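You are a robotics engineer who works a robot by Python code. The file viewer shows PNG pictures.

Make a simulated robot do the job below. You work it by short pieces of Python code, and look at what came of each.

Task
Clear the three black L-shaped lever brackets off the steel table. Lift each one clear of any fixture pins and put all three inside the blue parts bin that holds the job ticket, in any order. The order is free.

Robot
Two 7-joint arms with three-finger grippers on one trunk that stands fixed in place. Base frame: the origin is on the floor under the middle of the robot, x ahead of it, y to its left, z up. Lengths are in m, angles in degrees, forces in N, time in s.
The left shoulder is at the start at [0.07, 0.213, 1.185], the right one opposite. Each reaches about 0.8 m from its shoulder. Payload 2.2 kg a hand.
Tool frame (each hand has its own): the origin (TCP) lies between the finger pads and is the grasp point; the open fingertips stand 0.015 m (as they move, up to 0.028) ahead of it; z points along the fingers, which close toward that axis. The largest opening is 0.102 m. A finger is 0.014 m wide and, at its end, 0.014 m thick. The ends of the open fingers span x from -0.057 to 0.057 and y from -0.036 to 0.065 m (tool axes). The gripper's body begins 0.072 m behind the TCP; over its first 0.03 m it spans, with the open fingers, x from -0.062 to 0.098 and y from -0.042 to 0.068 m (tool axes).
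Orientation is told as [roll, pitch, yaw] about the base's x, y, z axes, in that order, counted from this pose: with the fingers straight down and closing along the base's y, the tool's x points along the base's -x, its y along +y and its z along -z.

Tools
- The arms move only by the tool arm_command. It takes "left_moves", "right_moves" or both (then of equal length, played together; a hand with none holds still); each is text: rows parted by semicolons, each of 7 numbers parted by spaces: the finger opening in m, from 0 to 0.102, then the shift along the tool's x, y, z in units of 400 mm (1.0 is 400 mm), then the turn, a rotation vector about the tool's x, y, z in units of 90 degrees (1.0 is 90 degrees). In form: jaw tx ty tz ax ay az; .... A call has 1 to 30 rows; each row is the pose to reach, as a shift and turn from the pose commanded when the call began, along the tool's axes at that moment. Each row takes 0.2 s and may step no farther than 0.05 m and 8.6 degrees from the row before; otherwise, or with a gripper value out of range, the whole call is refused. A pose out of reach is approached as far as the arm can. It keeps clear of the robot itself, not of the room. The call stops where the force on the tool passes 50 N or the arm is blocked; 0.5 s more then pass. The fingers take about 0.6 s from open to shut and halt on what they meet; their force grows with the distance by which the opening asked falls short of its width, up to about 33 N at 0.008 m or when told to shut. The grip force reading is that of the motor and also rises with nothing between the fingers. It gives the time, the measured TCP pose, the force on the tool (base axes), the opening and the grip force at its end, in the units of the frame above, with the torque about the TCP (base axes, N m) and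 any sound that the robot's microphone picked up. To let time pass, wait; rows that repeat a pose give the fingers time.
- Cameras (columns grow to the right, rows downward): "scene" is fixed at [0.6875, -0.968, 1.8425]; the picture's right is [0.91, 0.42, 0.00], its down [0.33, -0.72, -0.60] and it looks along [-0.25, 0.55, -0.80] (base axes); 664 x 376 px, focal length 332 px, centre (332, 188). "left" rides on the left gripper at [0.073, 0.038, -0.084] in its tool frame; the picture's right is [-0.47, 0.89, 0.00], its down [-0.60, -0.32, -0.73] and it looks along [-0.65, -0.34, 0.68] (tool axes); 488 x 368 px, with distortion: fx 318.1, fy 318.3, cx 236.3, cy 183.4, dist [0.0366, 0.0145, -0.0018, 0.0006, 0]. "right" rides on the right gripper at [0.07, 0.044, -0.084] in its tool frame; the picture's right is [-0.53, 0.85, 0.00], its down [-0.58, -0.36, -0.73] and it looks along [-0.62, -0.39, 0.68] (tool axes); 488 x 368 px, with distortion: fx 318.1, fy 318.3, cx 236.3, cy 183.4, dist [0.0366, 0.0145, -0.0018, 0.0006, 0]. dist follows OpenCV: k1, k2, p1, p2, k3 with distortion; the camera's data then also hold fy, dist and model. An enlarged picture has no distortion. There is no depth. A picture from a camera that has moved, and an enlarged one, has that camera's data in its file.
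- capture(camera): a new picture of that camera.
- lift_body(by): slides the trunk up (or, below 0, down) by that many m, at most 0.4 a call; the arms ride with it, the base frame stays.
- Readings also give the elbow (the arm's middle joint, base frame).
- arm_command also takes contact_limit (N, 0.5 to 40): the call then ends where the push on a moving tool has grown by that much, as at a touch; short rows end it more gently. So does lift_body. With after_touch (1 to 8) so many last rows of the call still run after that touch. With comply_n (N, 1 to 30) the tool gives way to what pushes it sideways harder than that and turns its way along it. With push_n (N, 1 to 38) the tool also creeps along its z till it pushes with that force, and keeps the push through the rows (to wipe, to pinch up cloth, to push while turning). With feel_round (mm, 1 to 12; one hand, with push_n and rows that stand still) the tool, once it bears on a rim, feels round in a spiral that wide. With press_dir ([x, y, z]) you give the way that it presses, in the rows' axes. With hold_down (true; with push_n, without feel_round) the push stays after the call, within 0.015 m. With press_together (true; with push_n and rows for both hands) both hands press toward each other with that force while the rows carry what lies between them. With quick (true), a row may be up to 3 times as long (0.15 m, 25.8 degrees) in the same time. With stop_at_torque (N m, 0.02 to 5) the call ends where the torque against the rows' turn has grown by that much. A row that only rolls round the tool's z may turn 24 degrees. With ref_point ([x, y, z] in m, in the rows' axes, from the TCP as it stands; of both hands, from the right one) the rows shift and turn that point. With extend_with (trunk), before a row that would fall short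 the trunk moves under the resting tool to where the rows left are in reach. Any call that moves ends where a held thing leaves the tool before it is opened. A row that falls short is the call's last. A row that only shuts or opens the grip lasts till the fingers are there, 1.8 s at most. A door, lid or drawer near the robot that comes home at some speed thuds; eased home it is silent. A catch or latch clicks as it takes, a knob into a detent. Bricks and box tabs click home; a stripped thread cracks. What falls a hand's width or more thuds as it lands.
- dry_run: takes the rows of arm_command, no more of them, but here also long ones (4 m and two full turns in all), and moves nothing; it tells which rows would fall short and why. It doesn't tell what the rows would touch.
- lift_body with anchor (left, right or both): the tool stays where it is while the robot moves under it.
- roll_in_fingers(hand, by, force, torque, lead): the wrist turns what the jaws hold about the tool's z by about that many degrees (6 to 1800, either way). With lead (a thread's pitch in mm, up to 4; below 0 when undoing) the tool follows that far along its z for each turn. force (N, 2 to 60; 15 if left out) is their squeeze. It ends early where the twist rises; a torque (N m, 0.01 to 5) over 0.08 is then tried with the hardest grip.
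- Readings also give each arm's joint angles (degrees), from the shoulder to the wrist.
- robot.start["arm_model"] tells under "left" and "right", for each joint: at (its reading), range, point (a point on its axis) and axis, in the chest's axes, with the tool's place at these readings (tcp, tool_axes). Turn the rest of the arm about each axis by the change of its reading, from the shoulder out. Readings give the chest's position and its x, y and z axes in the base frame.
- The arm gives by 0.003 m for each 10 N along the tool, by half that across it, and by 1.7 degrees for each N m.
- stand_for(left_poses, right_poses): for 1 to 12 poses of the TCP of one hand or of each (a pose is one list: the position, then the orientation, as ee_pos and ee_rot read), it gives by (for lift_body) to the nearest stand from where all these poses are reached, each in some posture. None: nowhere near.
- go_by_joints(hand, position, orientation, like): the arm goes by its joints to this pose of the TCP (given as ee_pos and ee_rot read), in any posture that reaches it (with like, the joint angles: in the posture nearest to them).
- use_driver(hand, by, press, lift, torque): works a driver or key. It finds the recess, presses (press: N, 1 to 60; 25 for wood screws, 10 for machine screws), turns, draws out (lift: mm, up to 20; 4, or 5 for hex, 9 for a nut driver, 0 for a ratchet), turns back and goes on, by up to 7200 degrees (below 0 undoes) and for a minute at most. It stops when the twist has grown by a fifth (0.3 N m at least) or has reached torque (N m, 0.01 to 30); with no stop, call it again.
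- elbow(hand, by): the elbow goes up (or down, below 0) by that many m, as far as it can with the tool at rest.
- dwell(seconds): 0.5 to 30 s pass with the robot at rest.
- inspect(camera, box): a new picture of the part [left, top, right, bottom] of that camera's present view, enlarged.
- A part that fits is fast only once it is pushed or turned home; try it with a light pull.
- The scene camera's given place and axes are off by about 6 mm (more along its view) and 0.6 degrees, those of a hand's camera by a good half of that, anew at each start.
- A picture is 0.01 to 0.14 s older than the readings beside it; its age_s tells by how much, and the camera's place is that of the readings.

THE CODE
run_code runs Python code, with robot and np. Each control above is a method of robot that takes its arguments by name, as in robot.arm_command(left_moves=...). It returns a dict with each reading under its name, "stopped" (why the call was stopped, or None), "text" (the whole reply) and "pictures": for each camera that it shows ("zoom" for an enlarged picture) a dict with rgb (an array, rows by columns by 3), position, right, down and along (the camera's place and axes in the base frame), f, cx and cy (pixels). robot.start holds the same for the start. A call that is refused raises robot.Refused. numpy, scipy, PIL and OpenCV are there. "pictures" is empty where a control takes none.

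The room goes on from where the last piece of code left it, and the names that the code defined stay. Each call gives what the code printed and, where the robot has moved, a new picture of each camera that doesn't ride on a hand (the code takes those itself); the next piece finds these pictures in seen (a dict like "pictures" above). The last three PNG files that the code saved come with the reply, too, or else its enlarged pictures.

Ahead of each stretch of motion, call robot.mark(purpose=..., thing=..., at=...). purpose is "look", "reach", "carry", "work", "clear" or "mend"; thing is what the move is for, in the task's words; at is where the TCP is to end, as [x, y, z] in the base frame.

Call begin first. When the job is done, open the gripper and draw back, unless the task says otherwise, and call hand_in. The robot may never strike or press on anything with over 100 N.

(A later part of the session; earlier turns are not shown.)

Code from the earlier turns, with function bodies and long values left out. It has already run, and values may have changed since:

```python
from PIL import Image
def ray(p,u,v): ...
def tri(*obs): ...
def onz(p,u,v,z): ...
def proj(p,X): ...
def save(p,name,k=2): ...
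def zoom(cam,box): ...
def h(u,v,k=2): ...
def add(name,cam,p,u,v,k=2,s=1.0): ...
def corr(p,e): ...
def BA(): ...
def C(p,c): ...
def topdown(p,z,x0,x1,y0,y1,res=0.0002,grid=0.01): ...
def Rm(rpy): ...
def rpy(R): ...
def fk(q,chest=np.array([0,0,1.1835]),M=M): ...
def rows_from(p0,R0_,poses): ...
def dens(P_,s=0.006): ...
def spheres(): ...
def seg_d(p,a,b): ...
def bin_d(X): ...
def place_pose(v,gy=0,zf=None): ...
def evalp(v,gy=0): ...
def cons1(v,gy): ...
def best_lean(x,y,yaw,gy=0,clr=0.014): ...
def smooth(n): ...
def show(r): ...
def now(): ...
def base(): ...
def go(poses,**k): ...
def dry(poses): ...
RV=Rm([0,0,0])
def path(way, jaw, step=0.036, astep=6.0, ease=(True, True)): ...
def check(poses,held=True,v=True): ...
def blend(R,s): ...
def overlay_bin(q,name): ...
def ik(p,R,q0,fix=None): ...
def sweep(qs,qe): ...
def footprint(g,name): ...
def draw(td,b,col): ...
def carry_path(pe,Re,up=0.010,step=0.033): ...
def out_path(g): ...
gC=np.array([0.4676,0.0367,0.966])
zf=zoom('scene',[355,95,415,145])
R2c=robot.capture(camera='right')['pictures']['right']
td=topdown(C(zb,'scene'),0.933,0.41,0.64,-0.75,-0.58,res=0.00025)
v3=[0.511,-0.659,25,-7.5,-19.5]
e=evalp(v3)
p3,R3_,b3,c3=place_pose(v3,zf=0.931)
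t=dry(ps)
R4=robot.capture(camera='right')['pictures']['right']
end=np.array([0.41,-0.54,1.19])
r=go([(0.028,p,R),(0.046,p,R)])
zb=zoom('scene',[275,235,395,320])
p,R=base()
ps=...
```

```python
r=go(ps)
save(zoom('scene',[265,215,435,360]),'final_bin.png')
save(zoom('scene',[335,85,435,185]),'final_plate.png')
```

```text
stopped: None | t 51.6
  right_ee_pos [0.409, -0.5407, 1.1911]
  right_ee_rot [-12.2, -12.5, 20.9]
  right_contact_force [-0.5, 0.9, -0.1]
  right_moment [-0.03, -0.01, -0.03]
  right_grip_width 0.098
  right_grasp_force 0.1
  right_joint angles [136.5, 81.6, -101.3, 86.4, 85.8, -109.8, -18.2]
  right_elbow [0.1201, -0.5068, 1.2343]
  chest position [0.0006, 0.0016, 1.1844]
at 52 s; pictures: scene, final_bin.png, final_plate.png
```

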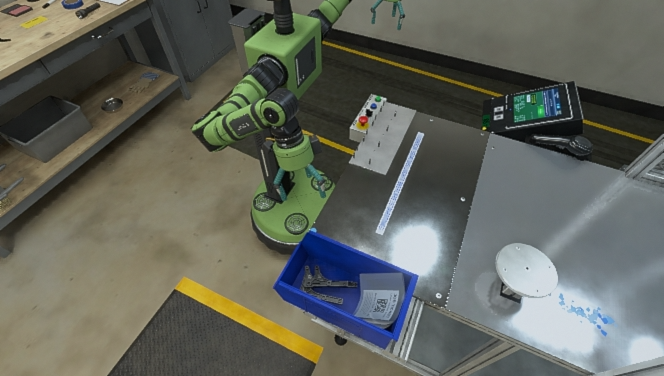

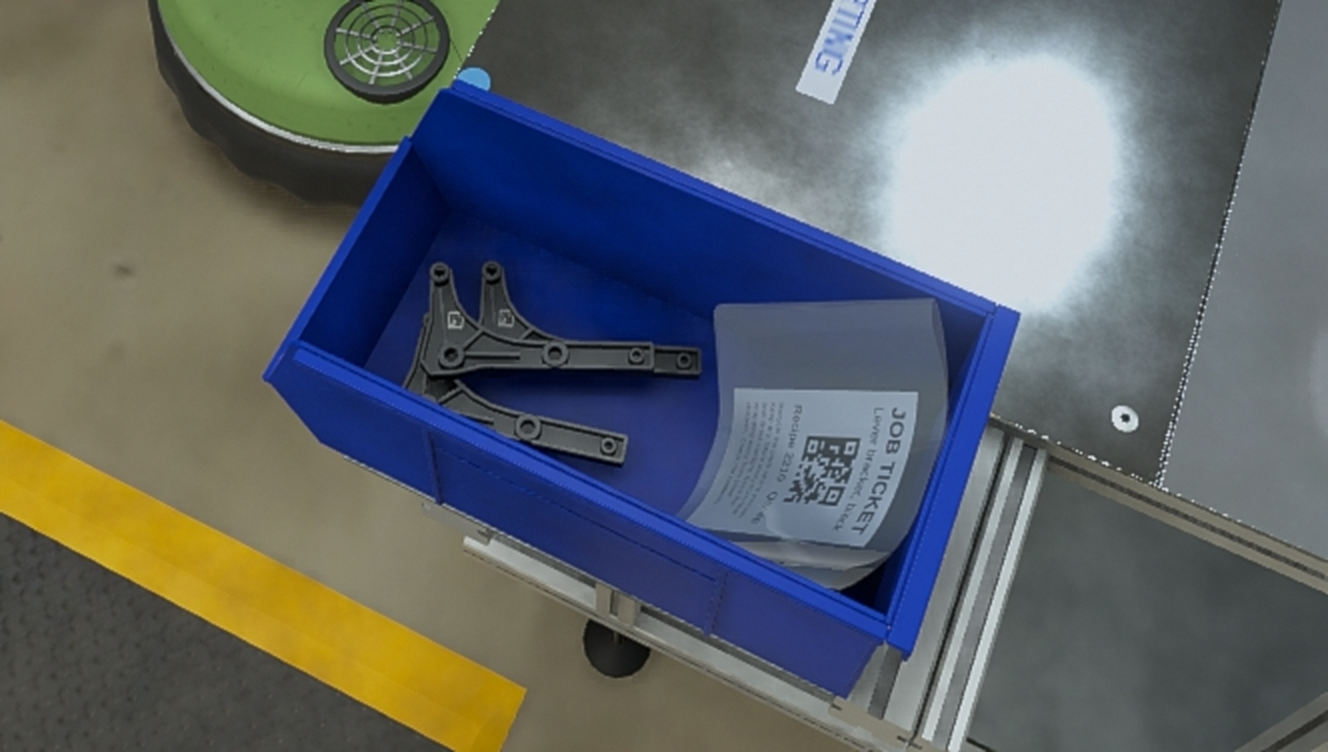

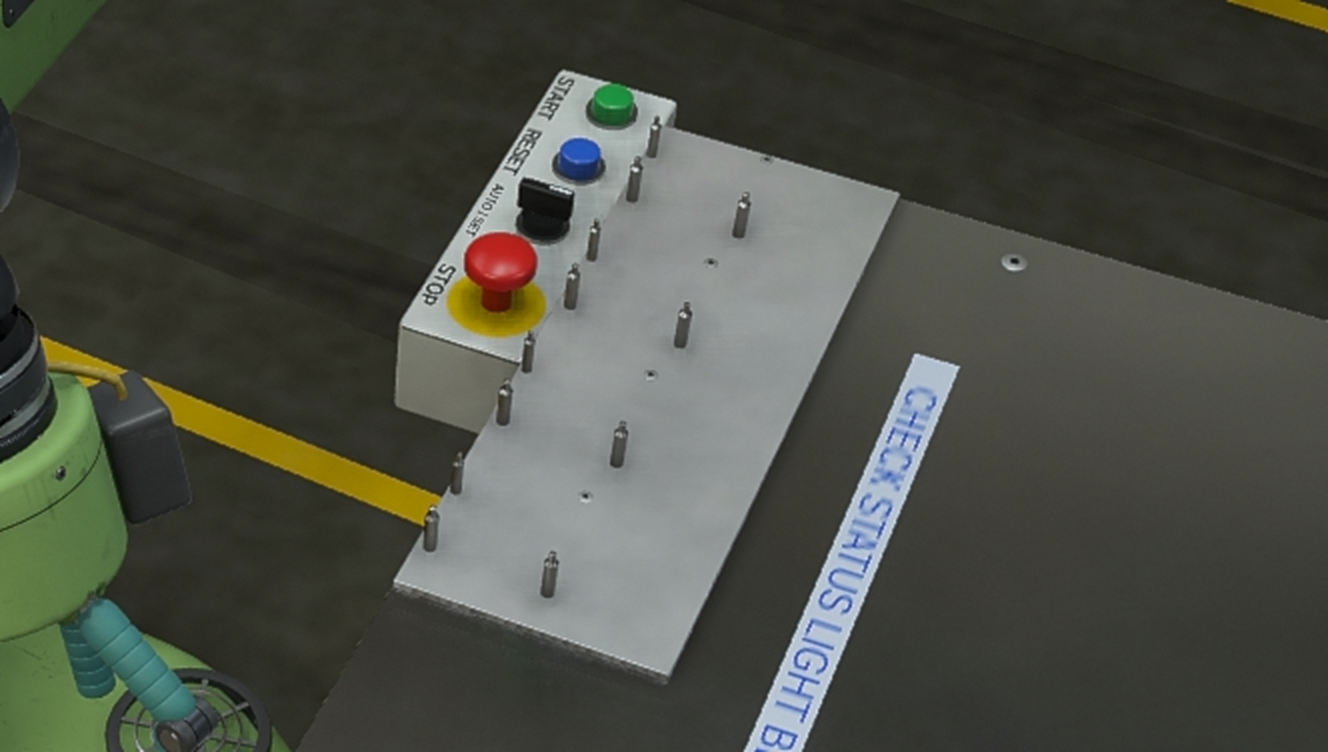

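Request:
hand_in()

```text
Handed in.
```

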